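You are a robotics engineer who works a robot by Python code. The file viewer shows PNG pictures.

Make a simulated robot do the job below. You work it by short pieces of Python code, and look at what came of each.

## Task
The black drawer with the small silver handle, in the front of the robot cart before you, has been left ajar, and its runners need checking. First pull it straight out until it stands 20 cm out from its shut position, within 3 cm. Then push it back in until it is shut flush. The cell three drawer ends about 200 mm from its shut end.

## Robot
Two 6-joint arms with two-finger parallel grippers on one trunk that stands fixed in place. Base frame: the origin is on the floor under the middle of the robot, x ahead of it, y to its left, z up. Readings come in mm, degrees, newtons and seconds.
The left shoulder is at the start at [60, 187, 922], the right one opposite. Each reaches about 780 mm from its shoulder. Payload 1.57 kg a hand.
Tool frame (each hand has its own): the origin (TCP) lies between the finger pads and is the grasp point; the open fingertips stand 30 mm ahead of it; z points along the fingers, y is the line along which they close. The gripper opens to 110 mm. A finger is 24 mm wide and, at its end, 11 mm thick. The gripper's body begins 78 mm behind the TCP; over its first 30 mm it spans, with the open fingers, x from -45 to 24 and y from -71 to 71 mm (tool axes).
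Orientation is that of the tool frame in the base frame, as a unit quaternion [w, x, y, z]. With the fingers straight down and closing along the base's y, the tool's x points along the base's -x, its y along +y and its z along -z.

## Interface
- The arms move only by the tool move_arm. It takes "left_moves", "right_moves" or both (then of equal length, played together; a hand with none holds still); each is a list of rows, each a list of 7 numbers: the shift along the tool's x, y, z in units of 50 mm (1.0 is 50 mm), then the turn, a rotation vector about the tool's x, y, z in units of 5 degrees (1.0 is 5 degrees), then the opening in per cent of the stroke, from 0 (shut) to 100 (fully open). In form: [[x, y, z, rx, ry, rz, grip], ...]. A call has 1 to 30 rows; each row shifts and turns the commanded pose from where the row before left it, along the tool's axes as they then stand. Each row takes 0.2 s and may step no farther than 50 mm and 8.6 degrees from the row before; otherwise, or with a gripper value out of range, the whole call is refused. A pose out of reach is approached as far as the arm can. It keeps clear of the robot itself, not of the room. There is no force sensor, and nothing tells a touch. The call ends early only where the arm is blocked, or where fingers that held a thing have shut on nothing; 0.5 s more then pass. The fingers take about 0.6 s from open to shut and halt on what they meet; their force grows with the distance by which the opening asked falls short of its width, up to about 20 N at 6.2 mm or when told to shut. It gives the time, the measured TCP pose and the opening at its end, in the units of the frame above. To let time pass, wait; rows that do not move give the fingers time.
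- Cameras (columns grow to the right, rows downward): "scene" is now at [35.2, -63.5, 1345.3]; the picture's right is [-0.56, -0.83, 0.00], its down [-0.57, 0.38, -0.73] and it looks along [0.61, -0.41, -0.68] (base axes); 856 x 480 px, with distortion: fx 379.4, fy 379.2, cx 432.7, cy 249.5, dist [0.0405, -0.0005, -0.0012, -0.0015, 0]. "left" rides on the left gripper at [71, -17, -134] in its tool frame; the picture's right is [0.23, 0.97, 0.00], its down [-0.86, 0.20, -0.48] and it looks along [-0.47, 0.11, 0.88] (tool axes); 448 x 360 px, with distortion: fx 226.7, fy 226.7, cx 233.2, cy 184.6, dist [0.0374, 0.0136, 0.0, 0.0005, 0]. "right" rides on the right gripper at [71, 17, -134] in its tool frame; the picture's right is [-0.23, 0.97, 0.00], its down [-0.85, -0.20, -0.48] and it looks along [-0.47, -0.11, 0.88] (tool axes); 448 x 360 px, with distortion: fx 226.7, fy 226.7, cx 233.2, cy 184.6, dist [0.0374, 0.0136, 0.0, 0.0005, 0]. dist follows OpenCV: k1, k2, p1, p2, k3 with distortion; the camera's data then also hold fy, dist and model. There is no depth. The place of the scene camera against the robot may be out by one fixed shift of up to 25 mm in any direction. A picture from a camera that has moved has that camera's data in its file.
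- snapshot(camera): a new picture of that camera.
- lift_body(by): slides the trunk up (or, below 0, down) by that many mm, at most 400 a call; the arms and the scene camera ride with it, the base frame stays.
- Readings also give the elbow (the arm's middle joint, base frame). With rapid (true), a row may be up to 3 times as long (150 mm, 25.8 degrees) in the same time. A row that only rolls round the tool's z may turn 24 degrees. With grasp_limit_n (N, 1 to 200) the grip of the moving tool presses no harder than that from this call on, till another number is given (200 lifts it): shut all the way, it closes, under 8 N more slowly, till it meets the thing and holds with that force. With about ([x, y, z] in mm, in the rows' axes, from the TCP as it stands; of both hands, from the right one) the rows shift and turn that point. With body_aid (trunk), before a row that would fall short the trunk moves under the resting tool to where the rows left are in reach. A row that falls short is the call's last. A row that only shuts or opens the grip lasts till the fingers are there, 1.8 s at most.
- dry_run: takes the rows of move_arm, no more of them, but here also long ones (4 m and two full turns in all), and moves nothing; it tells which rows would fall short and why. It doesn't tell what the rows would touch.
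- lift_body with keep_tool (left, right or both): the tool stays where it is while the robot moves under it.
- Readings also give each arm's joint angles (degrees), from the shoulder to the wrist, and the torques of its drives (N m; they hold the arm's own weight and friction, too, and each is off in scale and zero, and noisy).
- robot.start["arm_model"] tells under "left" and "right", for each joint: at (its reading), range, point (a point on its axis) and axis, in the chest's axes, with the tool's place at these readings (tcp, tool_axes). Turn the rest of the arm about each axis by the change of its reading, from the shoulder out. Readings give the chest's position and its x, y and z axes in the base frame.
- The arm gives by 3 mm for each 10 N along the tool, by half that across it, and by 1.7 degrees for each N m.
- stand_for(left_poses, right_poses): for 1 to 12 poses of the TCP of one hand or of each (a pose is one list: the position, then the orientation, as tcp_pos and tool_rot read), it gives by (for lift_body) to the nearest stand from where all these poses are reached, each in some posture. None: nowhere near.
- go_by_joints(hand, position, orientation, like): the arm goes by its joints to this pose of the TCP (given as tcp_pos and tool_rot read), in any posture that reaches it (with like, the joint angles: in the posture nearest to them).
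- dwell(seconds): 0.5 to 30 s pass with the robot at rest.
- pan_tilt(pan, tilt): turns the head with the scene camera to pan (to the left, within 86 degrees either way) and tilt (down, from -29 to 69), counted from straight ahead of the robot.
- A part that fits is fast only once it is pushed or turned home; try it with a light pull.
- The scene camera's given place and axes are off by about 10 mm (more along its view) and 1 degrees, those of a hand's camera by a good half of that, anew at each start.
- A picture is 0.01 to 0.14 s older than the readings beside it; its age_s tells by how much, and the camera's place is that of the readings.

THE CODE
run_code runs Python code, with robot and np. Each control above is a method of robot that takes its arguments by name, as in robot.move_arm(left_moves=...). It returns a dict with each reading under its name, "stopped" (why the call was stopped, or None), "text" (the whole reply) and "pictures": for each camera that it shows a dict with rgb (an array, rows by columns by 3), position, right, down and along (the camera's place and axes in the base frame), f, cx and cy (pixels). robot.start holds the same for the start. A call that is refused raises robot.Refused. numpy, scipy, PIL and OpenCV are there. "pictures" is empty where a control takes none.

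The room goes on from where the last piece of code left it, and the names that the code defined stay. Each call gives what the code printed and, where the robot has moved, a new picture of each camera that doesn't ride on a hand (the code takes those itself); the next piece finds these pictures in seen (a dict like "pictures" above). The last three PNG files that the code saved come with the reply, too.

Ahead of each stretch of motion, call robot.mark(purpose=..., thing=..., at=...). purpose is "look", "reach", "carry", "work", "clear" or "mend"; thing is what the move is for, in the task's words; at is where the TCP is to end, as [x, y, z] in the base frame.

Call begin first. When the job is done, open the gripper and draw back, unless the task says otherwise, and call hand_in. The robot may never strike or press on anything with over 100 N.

Request:
begin()

```text
The code runs in /workdir/runs/start0.
clock: 0.0
left_tcp_pos: [472.7, 116.4, 831.9]
left_tool_rot: [0.0, 0.001, 1.0, 0.0]
left_grip_width: 110.3
left_joint angles: [-9.8, 30.6, 0.0, 84.3, 0.0, 65.0, 9.8]
left_joint torques: [-0.77, -9.18, 0.39, -4.81, -0.03, 0.05, -0.13]
left_elbow: [232.2, 159.3, 1150.0]
right_tcp_pos: [439.8, -326.1, 795.2]
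right_tool_rot: [-0.002, 0.0, 1.0, 0.0]
right_grip_width: 109.9
right_joint angles: [19.9, 31.0, 0.0, 92.6, 0.0, 56.4, -19.9]
right_joint torques: [0.06, -11.45, 0.71, -4.78, -0.06, 0.04, 0.0]
right_elbow: [226.0, -248.6, 1150.0]
trunk travel left (down, up): [-450.0, 540.0]
chest position: [0.8, -0.6, 922.2]
chest axes: [[1.0, -0.0002, -0.0015], [0.0002, 1.0, 0.0006], [0.0015, -0.0006, 1.0]]
head pan, tilt: [-33.9, 43.0]
at 0 s; pictures: scene
```

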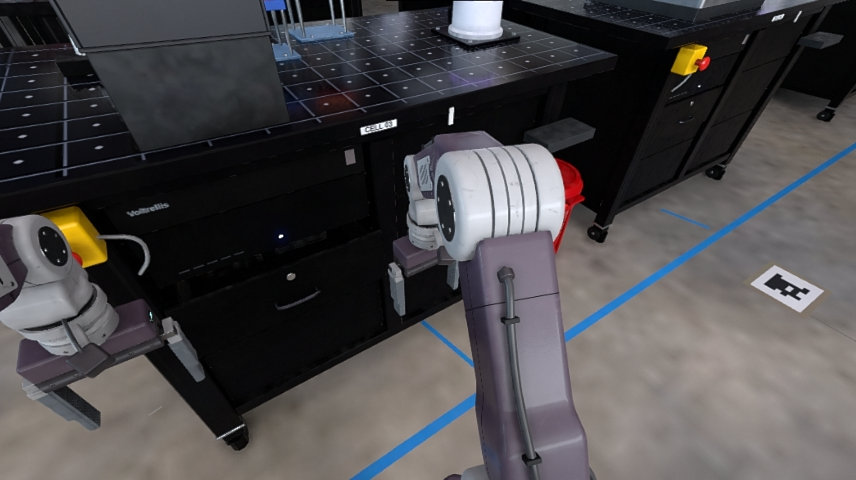

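```python
from PIL import Image
import cv2
print(robot.start.keys())
print(robot.start['arm_model'])
P={}
for c in ['scene','left','right']:
    r=robot.snapshot(camera=c)
    p=r['pictures'][c]; P[c]=p
    print(c,{k:v for k,v in p.items() if k!='rgb'})
def enh(rgb,g=0.5): return (255*(rgb/255.)**g).astype(np.uint8)
def crop(rgb,x0,y0,x1,y1,s,name,g=0.5):
    im=Image.fromarray(enh(rgb[y0:y1,x0:x1],g)).resize((int((x1-x0)*s),int((y1-y0)*s)),Image.BICUBIC); im.save(name)
crop(P['scene']['rgb'],120,140,460,440,4,'a.png')
crop(P['left']['rgb'],0,0,448,360,2.5,'b.png')
crop(P['right']['rgb'],0,0,448,360,2.5,'c.png')
```

```text
dict_keys(['stopped', 'text', 'clock', 'left_tcp_pos', 'left_tool_rot', 'left_grip_width', 'left_joint angles', 'left_joint torques', 'left_elbow', 'right_tcp_pos', 'right_tool_rot', 'right_grip_width', 'right_joint angles', 'right_joint torques', 'right_elbow', 'trunk travel left (down, up)', 'chest position', 'chest axes', 'head pan, tilt', 'pictures', 'arm_model'])
{'left': {'at': [-9.8, 30.64, 0.0, 84.27, -0.03, 65.04, 9.81], 'range': [[-129.0, 129.0], [-18.0, 155.0], [0.0, 0.0], [2.0, 147.0], [-164.0, 164.0], [-55.0, 115.0], [-172.0, 172.0]], 'point': [[58.7, 187.9, -99.7], [58.6, 187.9, 0.3], [101.5, 180.5, 74.1], [230.0, 158.4, 229.4], [315.7, 143.6, 225.9], [468.6, 117.1, 154.2], [468.7, 117.1, 84.2]], 'axis': [[-0.0015, 0.0006, 1.0], [0.1703, 0.9854, -0.0003], [0.0, 0.0, 0.0], [0.1703, 0.9854, -0.0003], [-0.8944, 0.1547, 0.4197], [0.1705, 0.9854, 0.0001], [-0.0025, 0.0004, 1.0]], 'slides': [False, False, False, False, False, False, False], 'tcp': [469.2, 117.1, -88.8], 'tool_axes': [[-1.0, 0.0, -0.0025], [0.0, 1.0, -0.0004], [0.0025, -0.0004, -1.0]]}, 'right': {'at': [19.93, 31.03, 0.0, 92.58, 0.01, 56.36, -19.92], 'range': [[-129.0, 129.0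], [-18.0, 155.0], [0.0, 0.0], [2.0, 147.0], [-164.0, 164.0], [-55.0, 115.0], [-172.0, 172.0]], 'point': [[58.7, -186.9, -99.5], [58.6, -186.8, 0.5], [100.0, -201.8, 74.1], [223.6, -246.6, 228.4], [303.9, -275.8, 211.9], [437.9, -324.3, 117.5], [438.0, -324.4, 47.5]], 'axis': [[0.0015, -0.0006, -1.0], [0.3409, 0.9401, -0.0001], [0.0, 0.0, 0.0], [0.3409, 0.9401, -0.0001], [0.7838, -0.2842, -0.5522], [0.3409, 0.9401, 0.0], [0.002, -0.0007, -1.0]], 'slides': [False, False, False, False, False, False, False], 'tcp': [438.4, -324.5, -125.5], 'tool_axes': [[-1.0, 0.0002, -0.002], [0.0002, 1.0, -0.0007], [0.002, -0.0007, -1.0]]}}
scene {'position': array([  35.2,  -63.5, 1345.3]), 'right': array([-5.582e-01, -8.297e-01,  3.000e-04]), 'down': array([-0.5673,  0.3814, -0.7298]), 'along': array([ 0.6054, -0.4076, -0.6836]), 'f': 379.4, 'cx': 432.7, 'cy': 249.5, 'fy': 379.2, 'dist': array([ 0.0405, -0.0005, -0.0012, -0.0015,  0.    ]), 'model': 'radial', 'age_s': 0.045}
left {'position': array([400.9,  99.6, 965.5]), 'right': array([-0.226 ,  0.9741, -0.0016]), 'down': array([0.8558, 0.1993, 0.4775]), 'along': array([ 0.4655,  0.1065, -0.8787]), 'f': 226.7, 'cx': 233.2, 'cy': 184.6, 'fy': 226.7, 'dist': array([0.0374, 0.0136, 0.    , 0.0005, 0.    ]), 'model': 'radial', 'age_s': 0.036}
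right {'position': array([ 368.7, -309.8,  928.8]), 'right': array([0.2263, 0.9741, 0.0022]), 'down': array([ 0.856 , -0.1999,  0.4769]), 'along': array([ 0.465, -0.106, -0.879]), 'f': 226.7, 'cx': 233.2, 'cy': 184.6, 'fy': 226.7, 'dist': array([0.0374, 0.0136, 0.    , 0.0005, 0.    ]), 'model': 'radial', 'age_s': 0.036}
at 0 s; pictures: a.png, b.png, c.png
```

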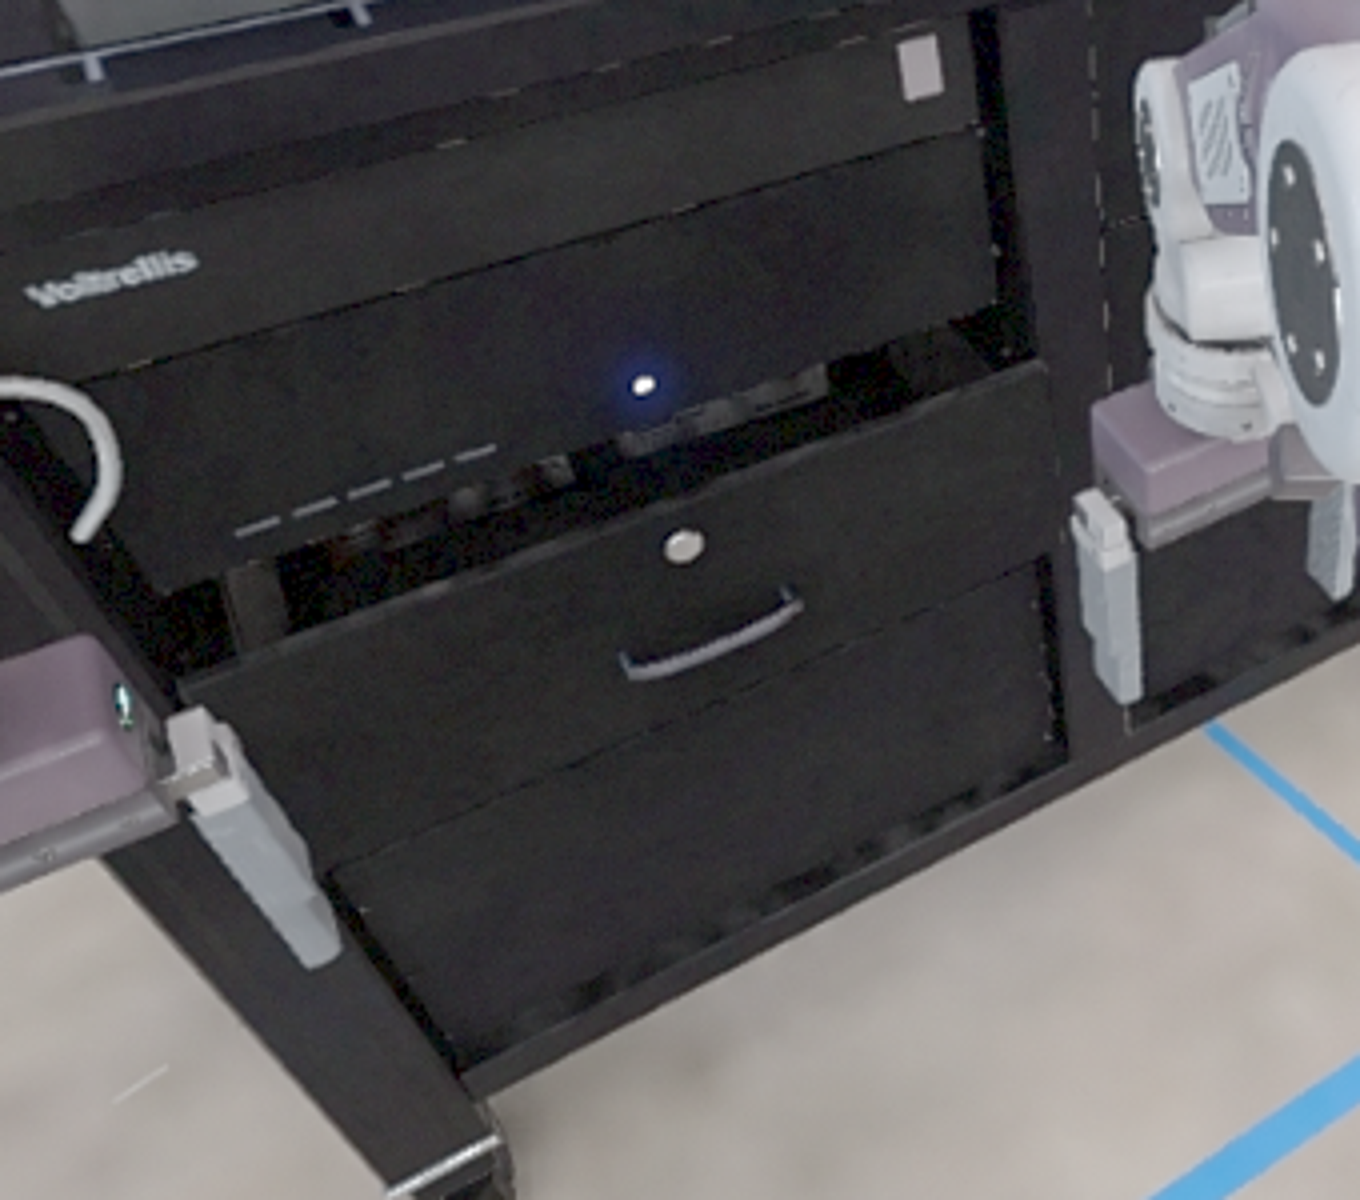

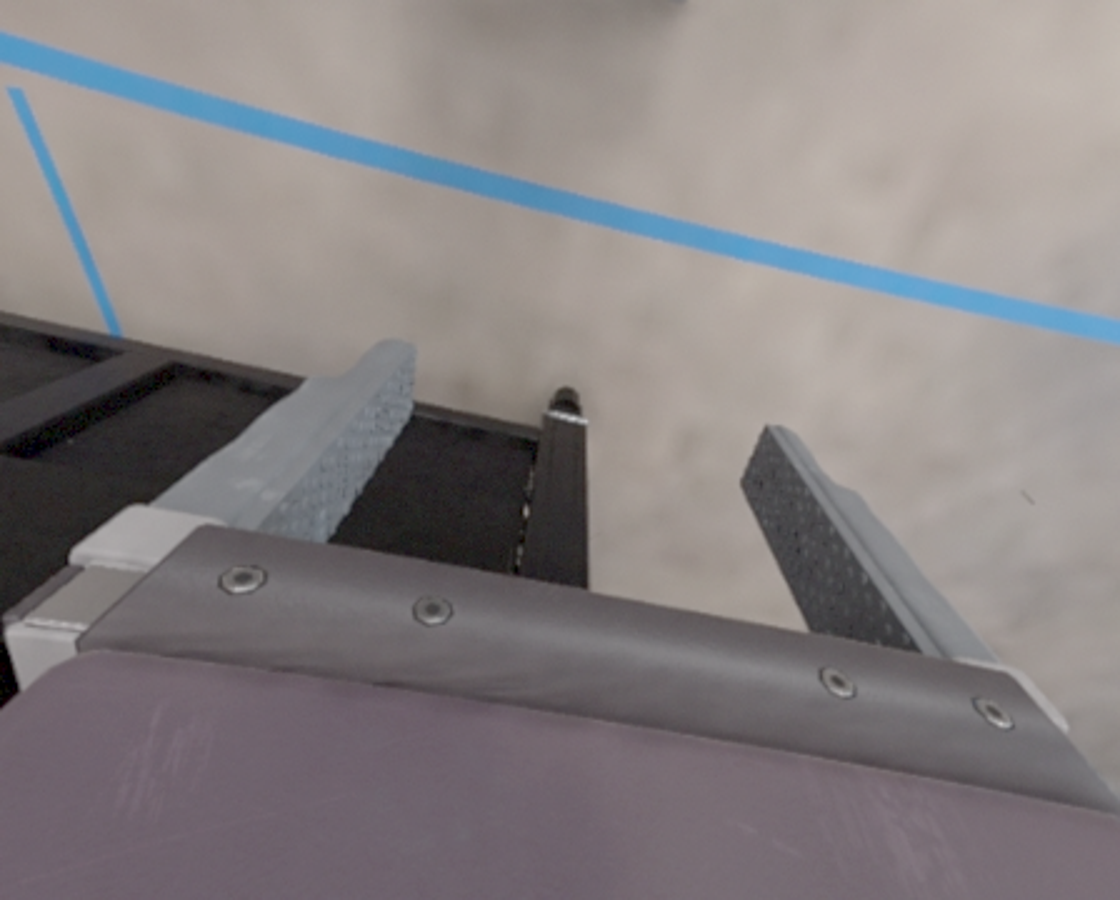

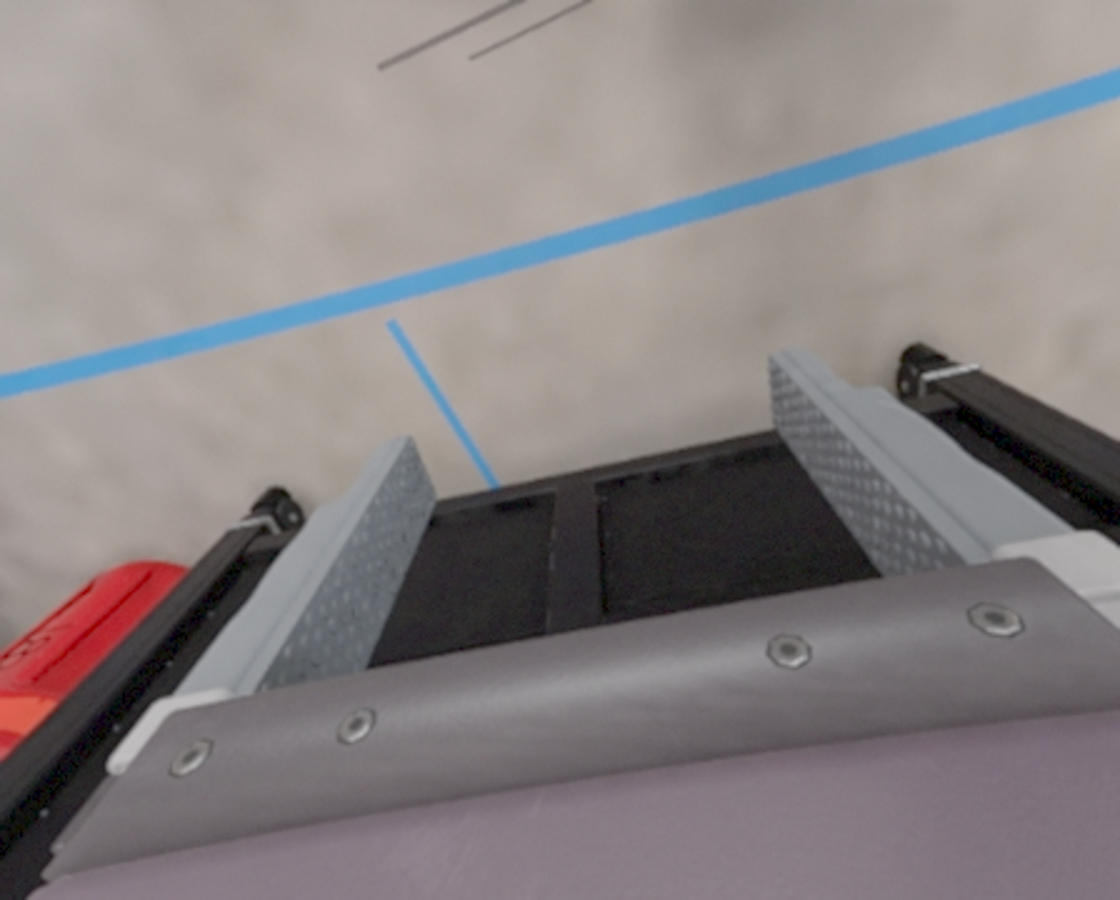

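```python
from scipy.spatial.transform import Rotation as Rot
np.set_printoptions(precision=3,suppress=True,linewidth=150)
def ray(p,u,v):
    K=np.array([[p['f'],0,p['cx']],[0,p.get('fy',p['f']),p['cy']],[0,0,1]])
    n=cv2.undistortPoints(np.array([[[u,v]]],float),K,np.array(p['dist'],float))[0,0]
    d=n[0]*np.array(p['right'])+n[1]*np.array(p['down'])+np.array(p['along'])
    return np.array(p['position'],float),d/np.linalg.norm(d)
def hit(p,u,v,ax,val):
    o,d=ray(p,u,v); return o+d*(val-o[ax])/d[ax]
def proj(p,X):
    X=np.atleast_2d(np.array(X,float))-p['position']
    c=X@np.array([p['right'],p['down'],p['along']]).T
    K=np.array([[p['f'],0,p['cx']],[0,p.get('fy',p['f']),p['cy']],[0,0,1]])
    return cv2.projectPoints(c,np.zeros(3),np.zeros(3),K,np.array(p['dist'],float))[0][:,0]
def tri(rs):
    A=np.zeros((3,3));b=np.zeros(3)
    for o,d in rs:
        M=np.eye(3)-np.outer(d,d);A+=M;b+=M@o
    X=np.linalg.solve(A,b)
    return X,[float(np.linalg.norm(np.cross(X-o,d))) for o,d in rs]
S,L,R_=P['scene'],P['left'],P['right']
print('tape scene',[hit(S,u,v,2,0) for u,v in [(362,476),(470,403),(570,334),(850,149)]])
print('tape left',[hit(L,u/2.5,v/2.5,2,0) for u,v in [(5,52),(560,203),(1115,328)]])
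print('tape right',[hit(R_,u/2.5,v/2.5,2,0) for u,v in [(5,385),(560,245),(1115,82)]])
print('short tape',hit(S,424,322,2,0),hit(S,473,365,2,0),hit(L,15/2.5,90/2.5,2,0),hit(L,115/2.5,335/2.5,2,0),hit(R_,392/2.5,322/2.5,2,0),hit(R_,494/2.5,487/2.5,2,0))
# leg plate
sc=lambda u,v:(120+u/4-.5,140+v/4-.5)
print('plate outer',tri([ray(S,*sc(388,1193)),ray(L,587/2.5,422/2.5),ray(R_,978/2.5,368/2.5)]))
print('plate inner',tri([ray(S,*sc(497,1137)),ray(L,546/2.5,414/2.5),ray(R_,922/2.5,377/2.5)]))
print('bay corner right',tri([ray(S,*sc(1069,760)),ray(L,174/2.5,363/2.5),ray(R_,595/2.5,484/2.5)]))
for x in [650,700,750,800]:
    print(x,[hit(S,*sc(*q),0,x) for q in [(684,546),(625,657),(790,592),(185,692),(1045,368),(1055,548),(330,872)]])
crop(S['rgb'],0,0,856,480,2,'a.png',0.55)
```

```text
tape scene [array([ 486.196, -100.861,    0.   ]), array([ 478.682, -525.01 ,    0.   ]), array([  478.468, -1053.029,     0.   ]), array([  465.924, -3780.916,     0.   ])]
tape left [array([ 485.277, -667.94 ,    0.   ]), array([478.056,  79.344,   0.   ]), array([ 468.299, 1015.943,    0.   ])]
tape right [array([  501.089, -1323.594,     0.   ]), array([ 483.209, -370.639,    0.   ]), array([467.849, 383.69 ,   0.   ])]
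short tape [ 868.495 -579.68     0.   ] [ 590.832 -627.819    0.   ] [ 526.605 -668.25     0.   ] [ 855.039 -606.1     -0.   ] [ 536.375 -667.163    0.   ] [ 875.343 -599.771    0.   ]
plate outer (array([784.35 , 203.213, 112.683]), [18.597666113547465, 11.437311540752507, 7.497116939521808])
plate inner (array([788.016, 131.573, 101.389]), [15.41746614179454, 7.707069159055644, 8.380769765034556])
bay corner right (array([ 780.608, -379.3  ,  217.024]), [9.570671893400737, 5.2101025525218585, 8.627172093109143])
650 [array([ 650.   , -120.994,  761.59 ]), array([650.   , -74.352, 702.922]), array([ 650.   , -164.381,  697.551]), array([650.   ,  91.   , 794.873]), array([ 650.   , -334.415,  782.145]), array([ 650.   , -326.189,  636.141]), array([650.   ,  89.543, 644.628])]
700 [array([ 700.   , -125.67 ,  714.119]), array([700.   , -75.235, 650.679]), array([ 700.   , -172.585,  644.872]), array([700.   , 103.565, 750.108]), array([ 700.   , -356.448,  736.345]), array([ 700.   , -347.552,  578.467]), array([700.   , 101.99 , 587.644])]
750 [array([ 750.   , -130.345,  666.647]), array([750.   , -76.118, 598.436]), array([ 750.   , -180.79 ,  592.192]), array([750.   , 116.13 , 705.343]), array([ 750.   , -378.481,  690.545]), array([ 750.   , -368.916,  520.793]), array([750.   , 114.436, 530.66 ])]
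800 [array([ 800.   , -135.021,  619.176]), array([800.   , -77.   , 546.194]), array([ 800.   , -188.994,  539.512]), array([800.   , 128.696, 660.579]), array([ 800.   , -400.514,  644.746]), array([ 800.   , -390.28 ,  463.119]), array([800.   , 126.883, 473.677])]
at 0 s; pictures: a.png
```

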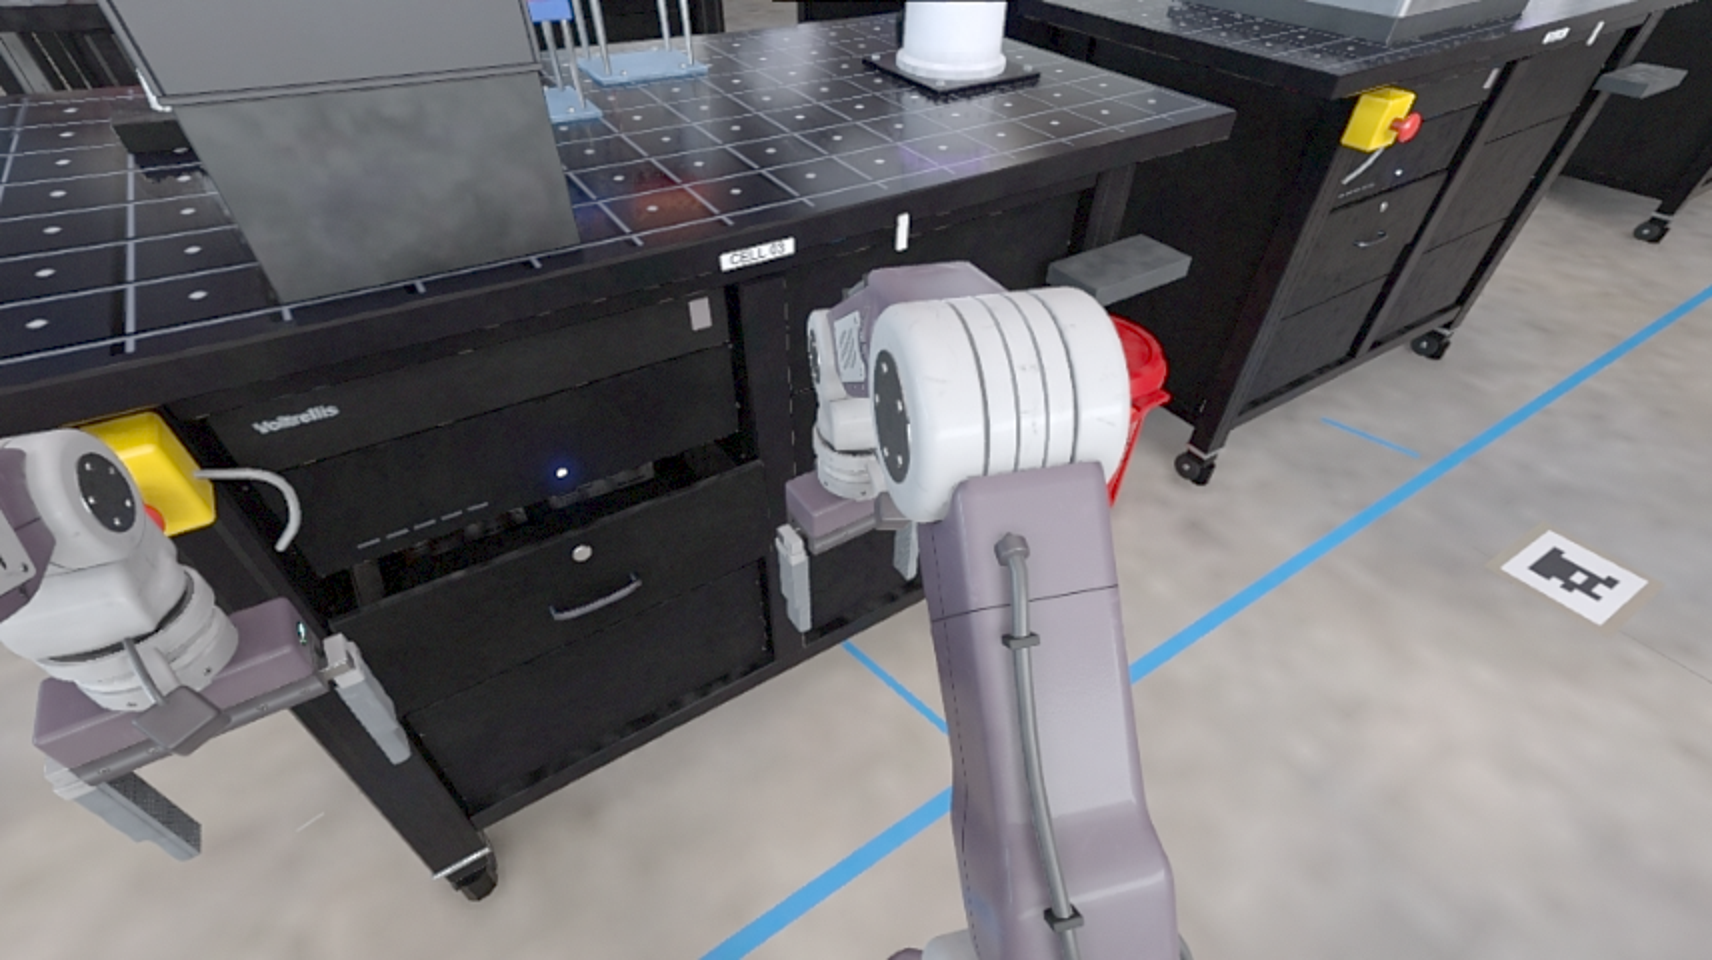

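```python
from scipy.optimize import least_squares
AM=robot.start['arm_model']['right']
def fk(q,allpts=False):
    Rm=np.eye(3);t=np.zeros(3);pts=[]
    for i in range(7):
        a=np.array(AM['axis'][i]);p=np.array(AM['point'][i])
        pts.append(Rm@p+t)
        if np.linalg.norm(a)<.5: continue
        r=Rot.from_rotvec(a/np.linalg.norm(a)*np.radians(q[i]-AM['at'][i])).as_matrix()
        t=t+Rm@(p-r@p);Rm=Rm@r
    T=Rm@np.array(AM['tcp'])+t;O=Rm@np.array(AM['tool_axes']).T
    return (T,O,pts) if allpts else (T,O)
def ik(pos,O,chest,q0):
    idx=[0,1,3,4,5,6]
    def f(x):
        q=np.zeros(7);q[idx]=x;T,M=fk(q)
        return np.r_[T+chest-pos,300*Rot.from_matrix(M@O.T).as_rotvec()]
    s=least_squares(f,np.array(q0,float)[idx]);q=np.zeros(7);q[idx]=s.x
    return q,np.linalg.norm(s.fun)
def ori(pitch,side,yaw=0):
    z=np.array([np.cos(np.radians(pitch)),0,-np.sin(np.radians(pitch))]);x=np.array([0,side,0.]);y=np.cross(z,x)
    return Rot.from_euler('z',yaw,degrees=True).as_matrix()@np.c_[x,y,z]
def quat(O):
    q=Rot.from_matrix(O).as_quat();return [float(q[3]),*map(float,q[:3])]
def mat(q): return Rot.from_quat([q[1],q[2],q[3],q[0]]).as_matrix()
for by in [-300,-350,-400]:
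  for pitch in [0,10,15,20]:
    print(by,pitch,[ik(np.array([x,-130,570]),ori(pitch,1),np.array([.8,-.6,922+by]),[0,40,0,90,0,-30,90])[0].round(0) for x in [570,770]])
for side in [1,-1]:
  for pitch in [0,10,15]:
    print(side,pitch,robot.stand_for(right_poses=[[x,-130,570]+quat(ori(pitch,side)) for x in [570,670,780]])['text'])
```

```text
-300 0 [array([-12.,  41.,   0., 133.,  12., -84.,  89.]), array([ -7.,  63.,   0.,  72.,  10., -45.,  83.])]
-300 10 [array([-12.,  32.,   0., 133.,  13., -65.,  87.]), array([ -7.,  58.,   0.,  72.,  14., -30.,  79.])]
-300 15 [array([-12.,  28.,   0., 132.,  14., -56.,  85.]), array([ -7.,  56.,   0.,  70.,  18., -22.,  75.])]
-300 20 [array([-12.,  25.,   0., 130.,  15., -46.,  83.]), array([ -7.,  56.,   0.,  66.,  29., -13.,  64.])]
-350 0 [array([-12.,  30.,   0., 134.,  13., -74.,  87.]), array([ -7.,  56.,   0.,  73.,  11., -40.,  82.])]
-350 10 [array([-12.,  22.,   0., 132.,  14., -55.,  84.]), array([ -7.,  52.,   0.,  71.,  17., -24.,  76.])]
-350 15 [array([-12.,  19.,   0., 130.,  16., -45.,  82.]), array([ -7.,  51.,   0.,  68.,  26., -15.,  67.])]
-350 20 [array([-11.,  17.,   0., 127.,  19., -35.,  78.]), array([-7., 51.,  0., 63., 56., -8., 36.])]
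-400 0 [array([-12.,  20.,   0., 133.,  14., -64.,  84.]), array([ -7.,  51.,   0.,  72.,  13., -33.,  79.])]
-400 10 [array([-12.,  14.,   0., 129.,  17., -44.,  80.]), array([ -7.,  48.,   0.,  68.,  24., -17.,  68.])]
-400 15 [array([-12.,  11.,   0., 127.,  20., -34.,  76.]), array([-7., 47.,  0., 64., 49., -9., 43.])]
-400 20 [array([-11.,  10.,   0., 123.,  27., -25.,  69.]), array([ -7.,  48.,   0.,  58., -55.,   8., 147.])]
1 0 by: None
1 10 by: -400.0
1 15 by: -300.0
-1 0 by: None
-1 10 by: -400.0
-1 15 by: -300.0
at 0 s; pictures: scene
```

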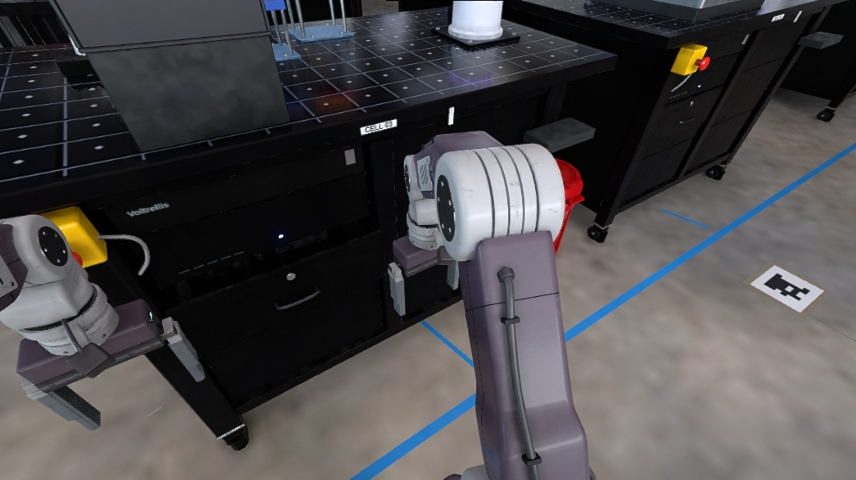

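```python
def avg(cam,n=8):
    ps=[robot.snapshot(camera=cam)['pictures'][cam] for _ in range(n)]
    p=dict(ps[-1]);p['rgb']=np.mean([x['rgb'].astype(float) for x in ps],0);return p
S0=avg('scene')
robot.mark(purpose='reach',thing='silver handle of the black drawer',at=[440,-326,395])
r=robot.lift_body(by=-400);print(r['text'])
S1=avg('scene');L1=avg('left',3);R1=avg('right',3)
crop(S1['rgb'],0,0,856,480,2,'a.png',0.5)
crop(L1['rgb'],0,0,448,360,2.5,'b.png')
crop(R1['rgb'],0,0,448,360,2.5,'c.png')
```

```text
clock: 5.2
left_tcp_pos: [472.1, 116.8, 431.4]
left_tool_rot: [0.0, 0.001, 1.0, 0.001]
left_grip_width: 110.3
left_joint angles: [-9.8, 30.7, 0.0, 83.9, -0.1, 65.4, 9.8]
left_joint torques: [-0.89, -9.74, 0.33, -4.97, 0.0, 0.1, -0.08]
left_elbow: [228.6, 156.5, 755.4]
right_tcp_pos: [440.7, -325.3, 395.3]
right_tool_rot: [-0.002, 0.0, 1.0, 0.001]
right_grip_width: 109.9
right_joint angles: [19.9, 31.0, 0.0, 92.3, 0.0, 56.7, -19.9]
right_joint torques: [0.07, -11.97, 0.74, -4.68, -0.04, 0.11, 0.0]
right_elbow: [223.6, -248.7, 746.8]
trunk travel left (down, up): [-50.0, 940.0]
chest position: [2.5, -0.3, 522.5]
chest axes: [[1.0, 0.0, -0.0016], [0.0, 1.0, 0.0006], [0.0016, -0.0006, 1.0]]
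head pan, tilt: [-33.9, 43.0]
at 5 s; pictures: scene, a.png, b.png, c.png
```

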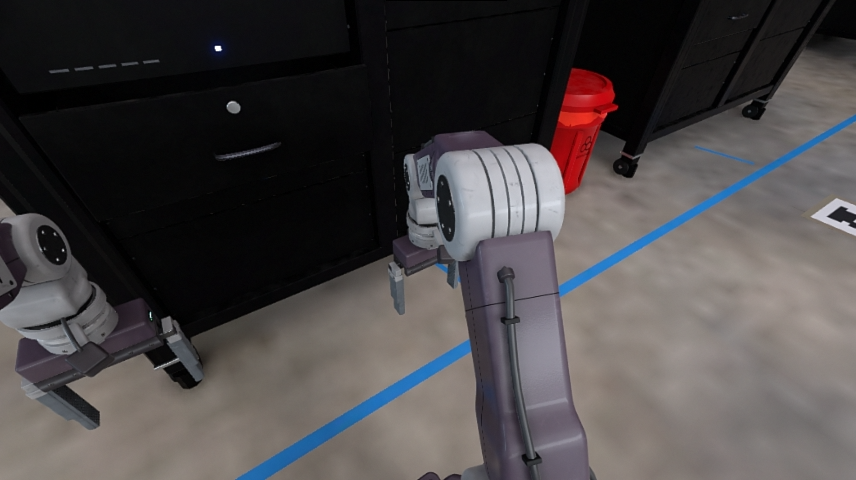

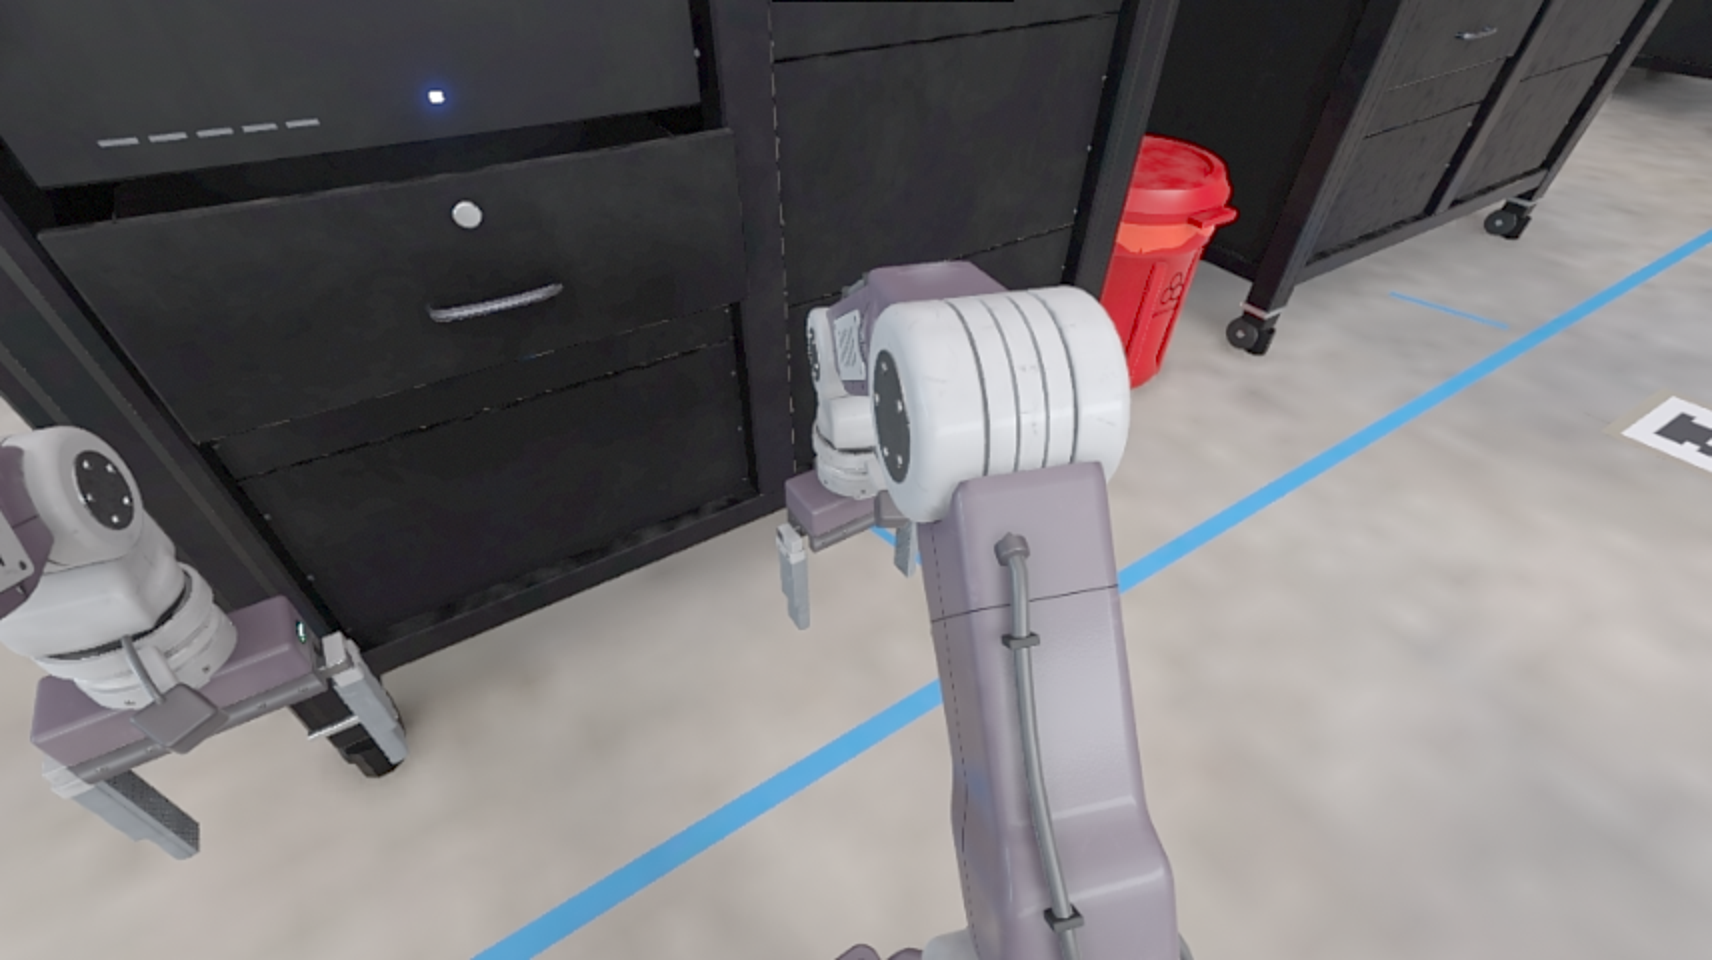

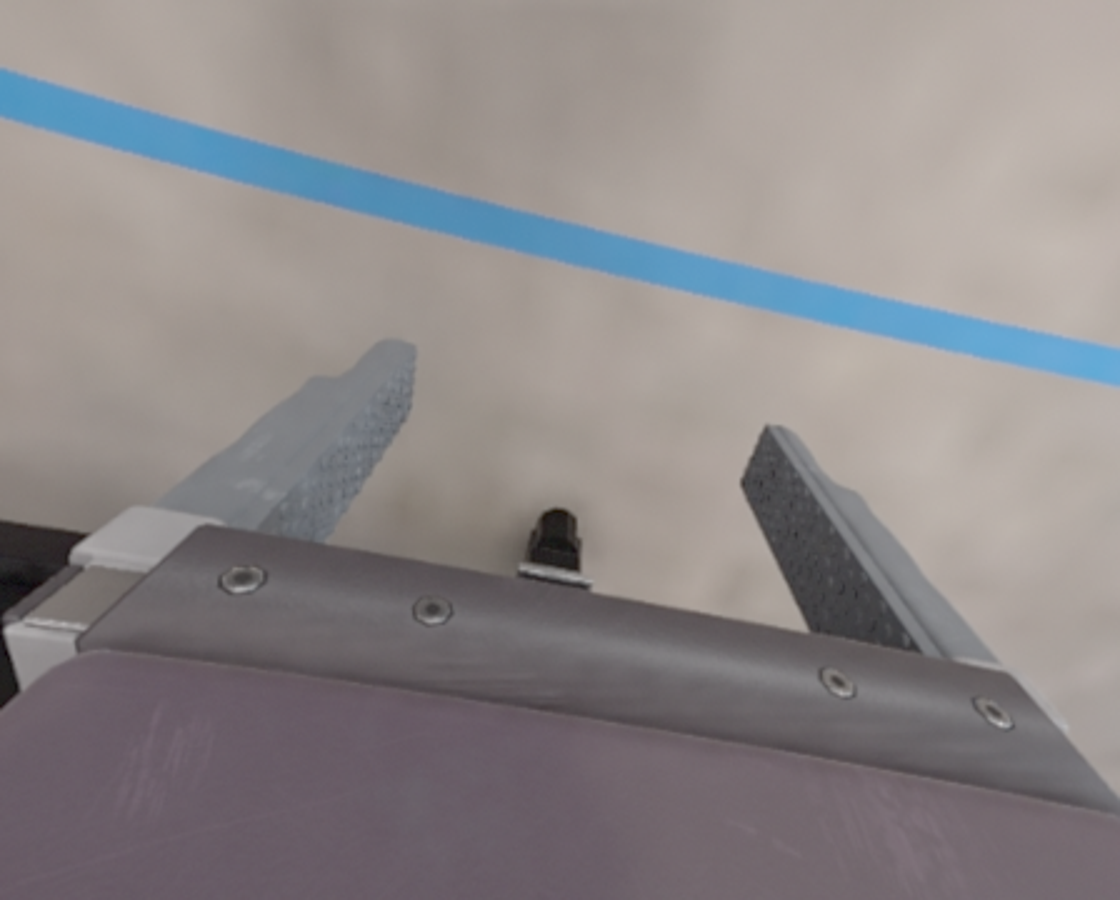

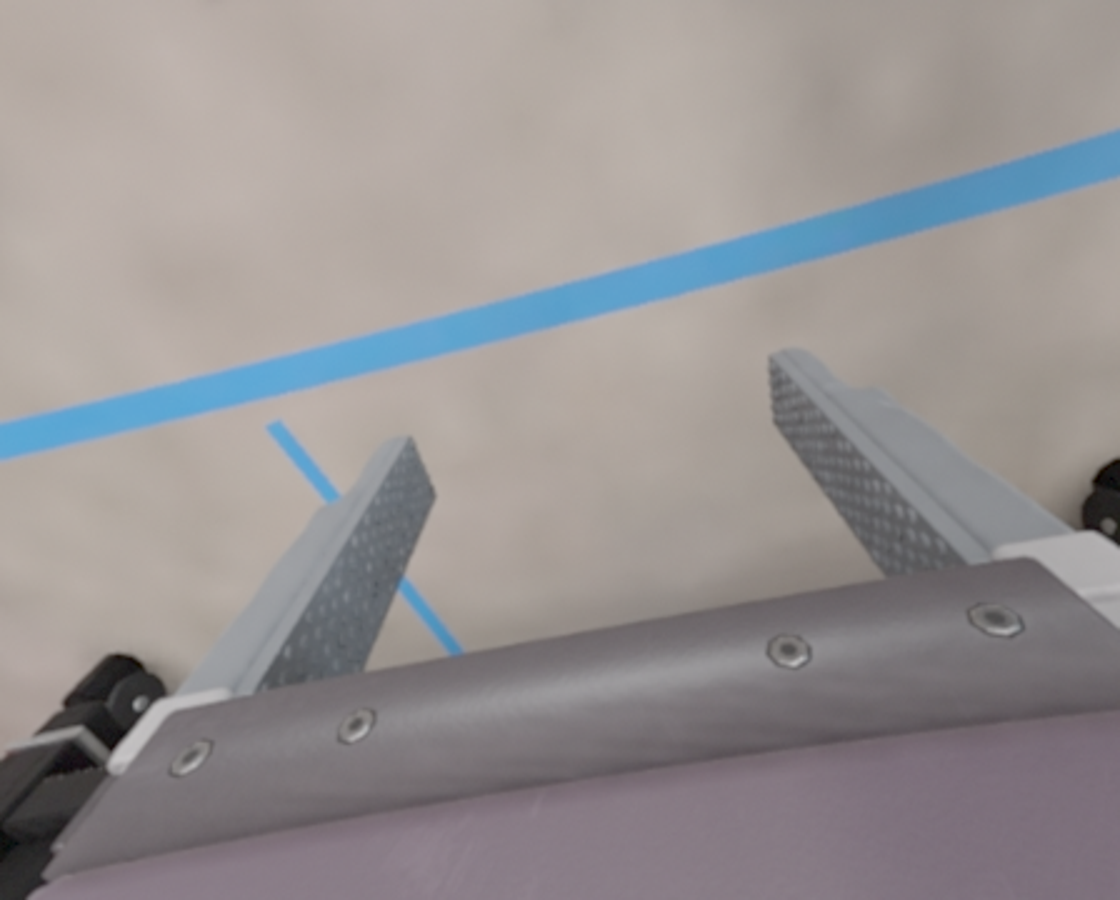

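```python
from PIL import ImageDraw
def tile(p,cx,cy,w,h,s,gain=1,g=0.5,step=10):
    x0,y0=int(cx-w/2),int(cy-h/2)
    a=np.clip(np.array(p['rgb'],float)*gain,0,255)
    im=Image.fromarray(enh(a,g)).crop((x0,y0,x0+w,y0+h)).resize((w*s,h*s),Image.BICUBIC);d=ImageDraw.Draw(im)
    for u in range((x0//step+1)*step,x0+w,step):
        X=(u-x0+.5)*s;d.line([X,0,X,8],fill='yellow');d.text((X+2,8),str(u),fill='yellow')
    for v in range((y0//step+1)*step,y0+h,step):
        Y=(v-y0+.5)*s;d.line([0,Y,8,Y],fill='yellow');d.text((10,Y-5),str(v),fill='yellow')
    return im
def sheet(ims,n,name):
    w,h=ims[0].size;o=Image.new('RGB',(w*n,h*((len(ims)+n-1)//n)))
    for i,m in enumerate(ims):o.paste(m,(w*(i%n),h*(i//n)))
    o.save(name)
sheet([tile(S0,297,292,80,80,10),tile(S1,247,135,80,80,10)],2,'a.png')
sheet([tile(S0,370,275,80,140,8,4,.7),tile(S1,360,135,80,140,8,4,.7)],2,'b.png')
sheet([tile(S0,370,210,80,80,8,4,.7),tile(S1,350,42,80,80,8,4,.7),tile(S0,185,290,80,80,8,4,.7),tile(S1,42,95,80,80,8,4,.7)],2,'c.png')
def cen(p,u,v,r=8,th=.5):
    a=np.array(p['rgb'],float)[int(v)-r:int(v)+r+1,int(u)-r:int(u)+r+1,1];w=np.clip(a-th*a.max(),0,None);w=np.minimum(w,.25*a.max())
    yy,xx=np.mgrid[-r:r+1,-r:r+1];return int(u)+(w*xx).sum()/w.sum(),int(v)+(w*yy).sum()/w.sum()
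for n,a,b in [('lock',(291,276),(233,107)),('led',(281,236),(218,48))]:
    a=cen(S0,*a,r=10);b=cen(S1,*b,r=10);print(n,a,b,tri([ray(S0,*a),ray(S1,*b)]))
print({k:v for k,v in S1.items() if k!='rgb'})
```

```text
lock (np.float64(290.48242627667224), np.float64(275.59323903140734)) (np.float64(233.22302326487667), np.float64(106.07002844783914)) (array([ 732.181, -134.32 ,  684.056]), [5.343696054488898, 5.343696054488912])
led (np.float64(280.39491458085024), np.float64(235.88835915772745)) (np.float64(217.7152610441767), np.float64(47.941767068273094)) (array([ 800.206, -150.96 ,  750.933]), [5.497163061424403, 5.497163061424346])
{'position': array([ 34.6, -63.2, 945. ]), 'right': array([-0.558, -0.83 ,  0.   ]), 'down': array([-0.568,  0.381, -0.73 ]), 'along': array([ 0.605, -0.407, -0.684]), 'f': 379.4, 'cx': 432.7, 'cy': 249.5, 'fy': 379.2, 'dist': array([ 0.041, -0.001, -0.001, -0.002,  0.   ]), 'model': 'radial', 'age_s': 0.03}
at 5 s; pictures: a.png, b.png, c.png
```

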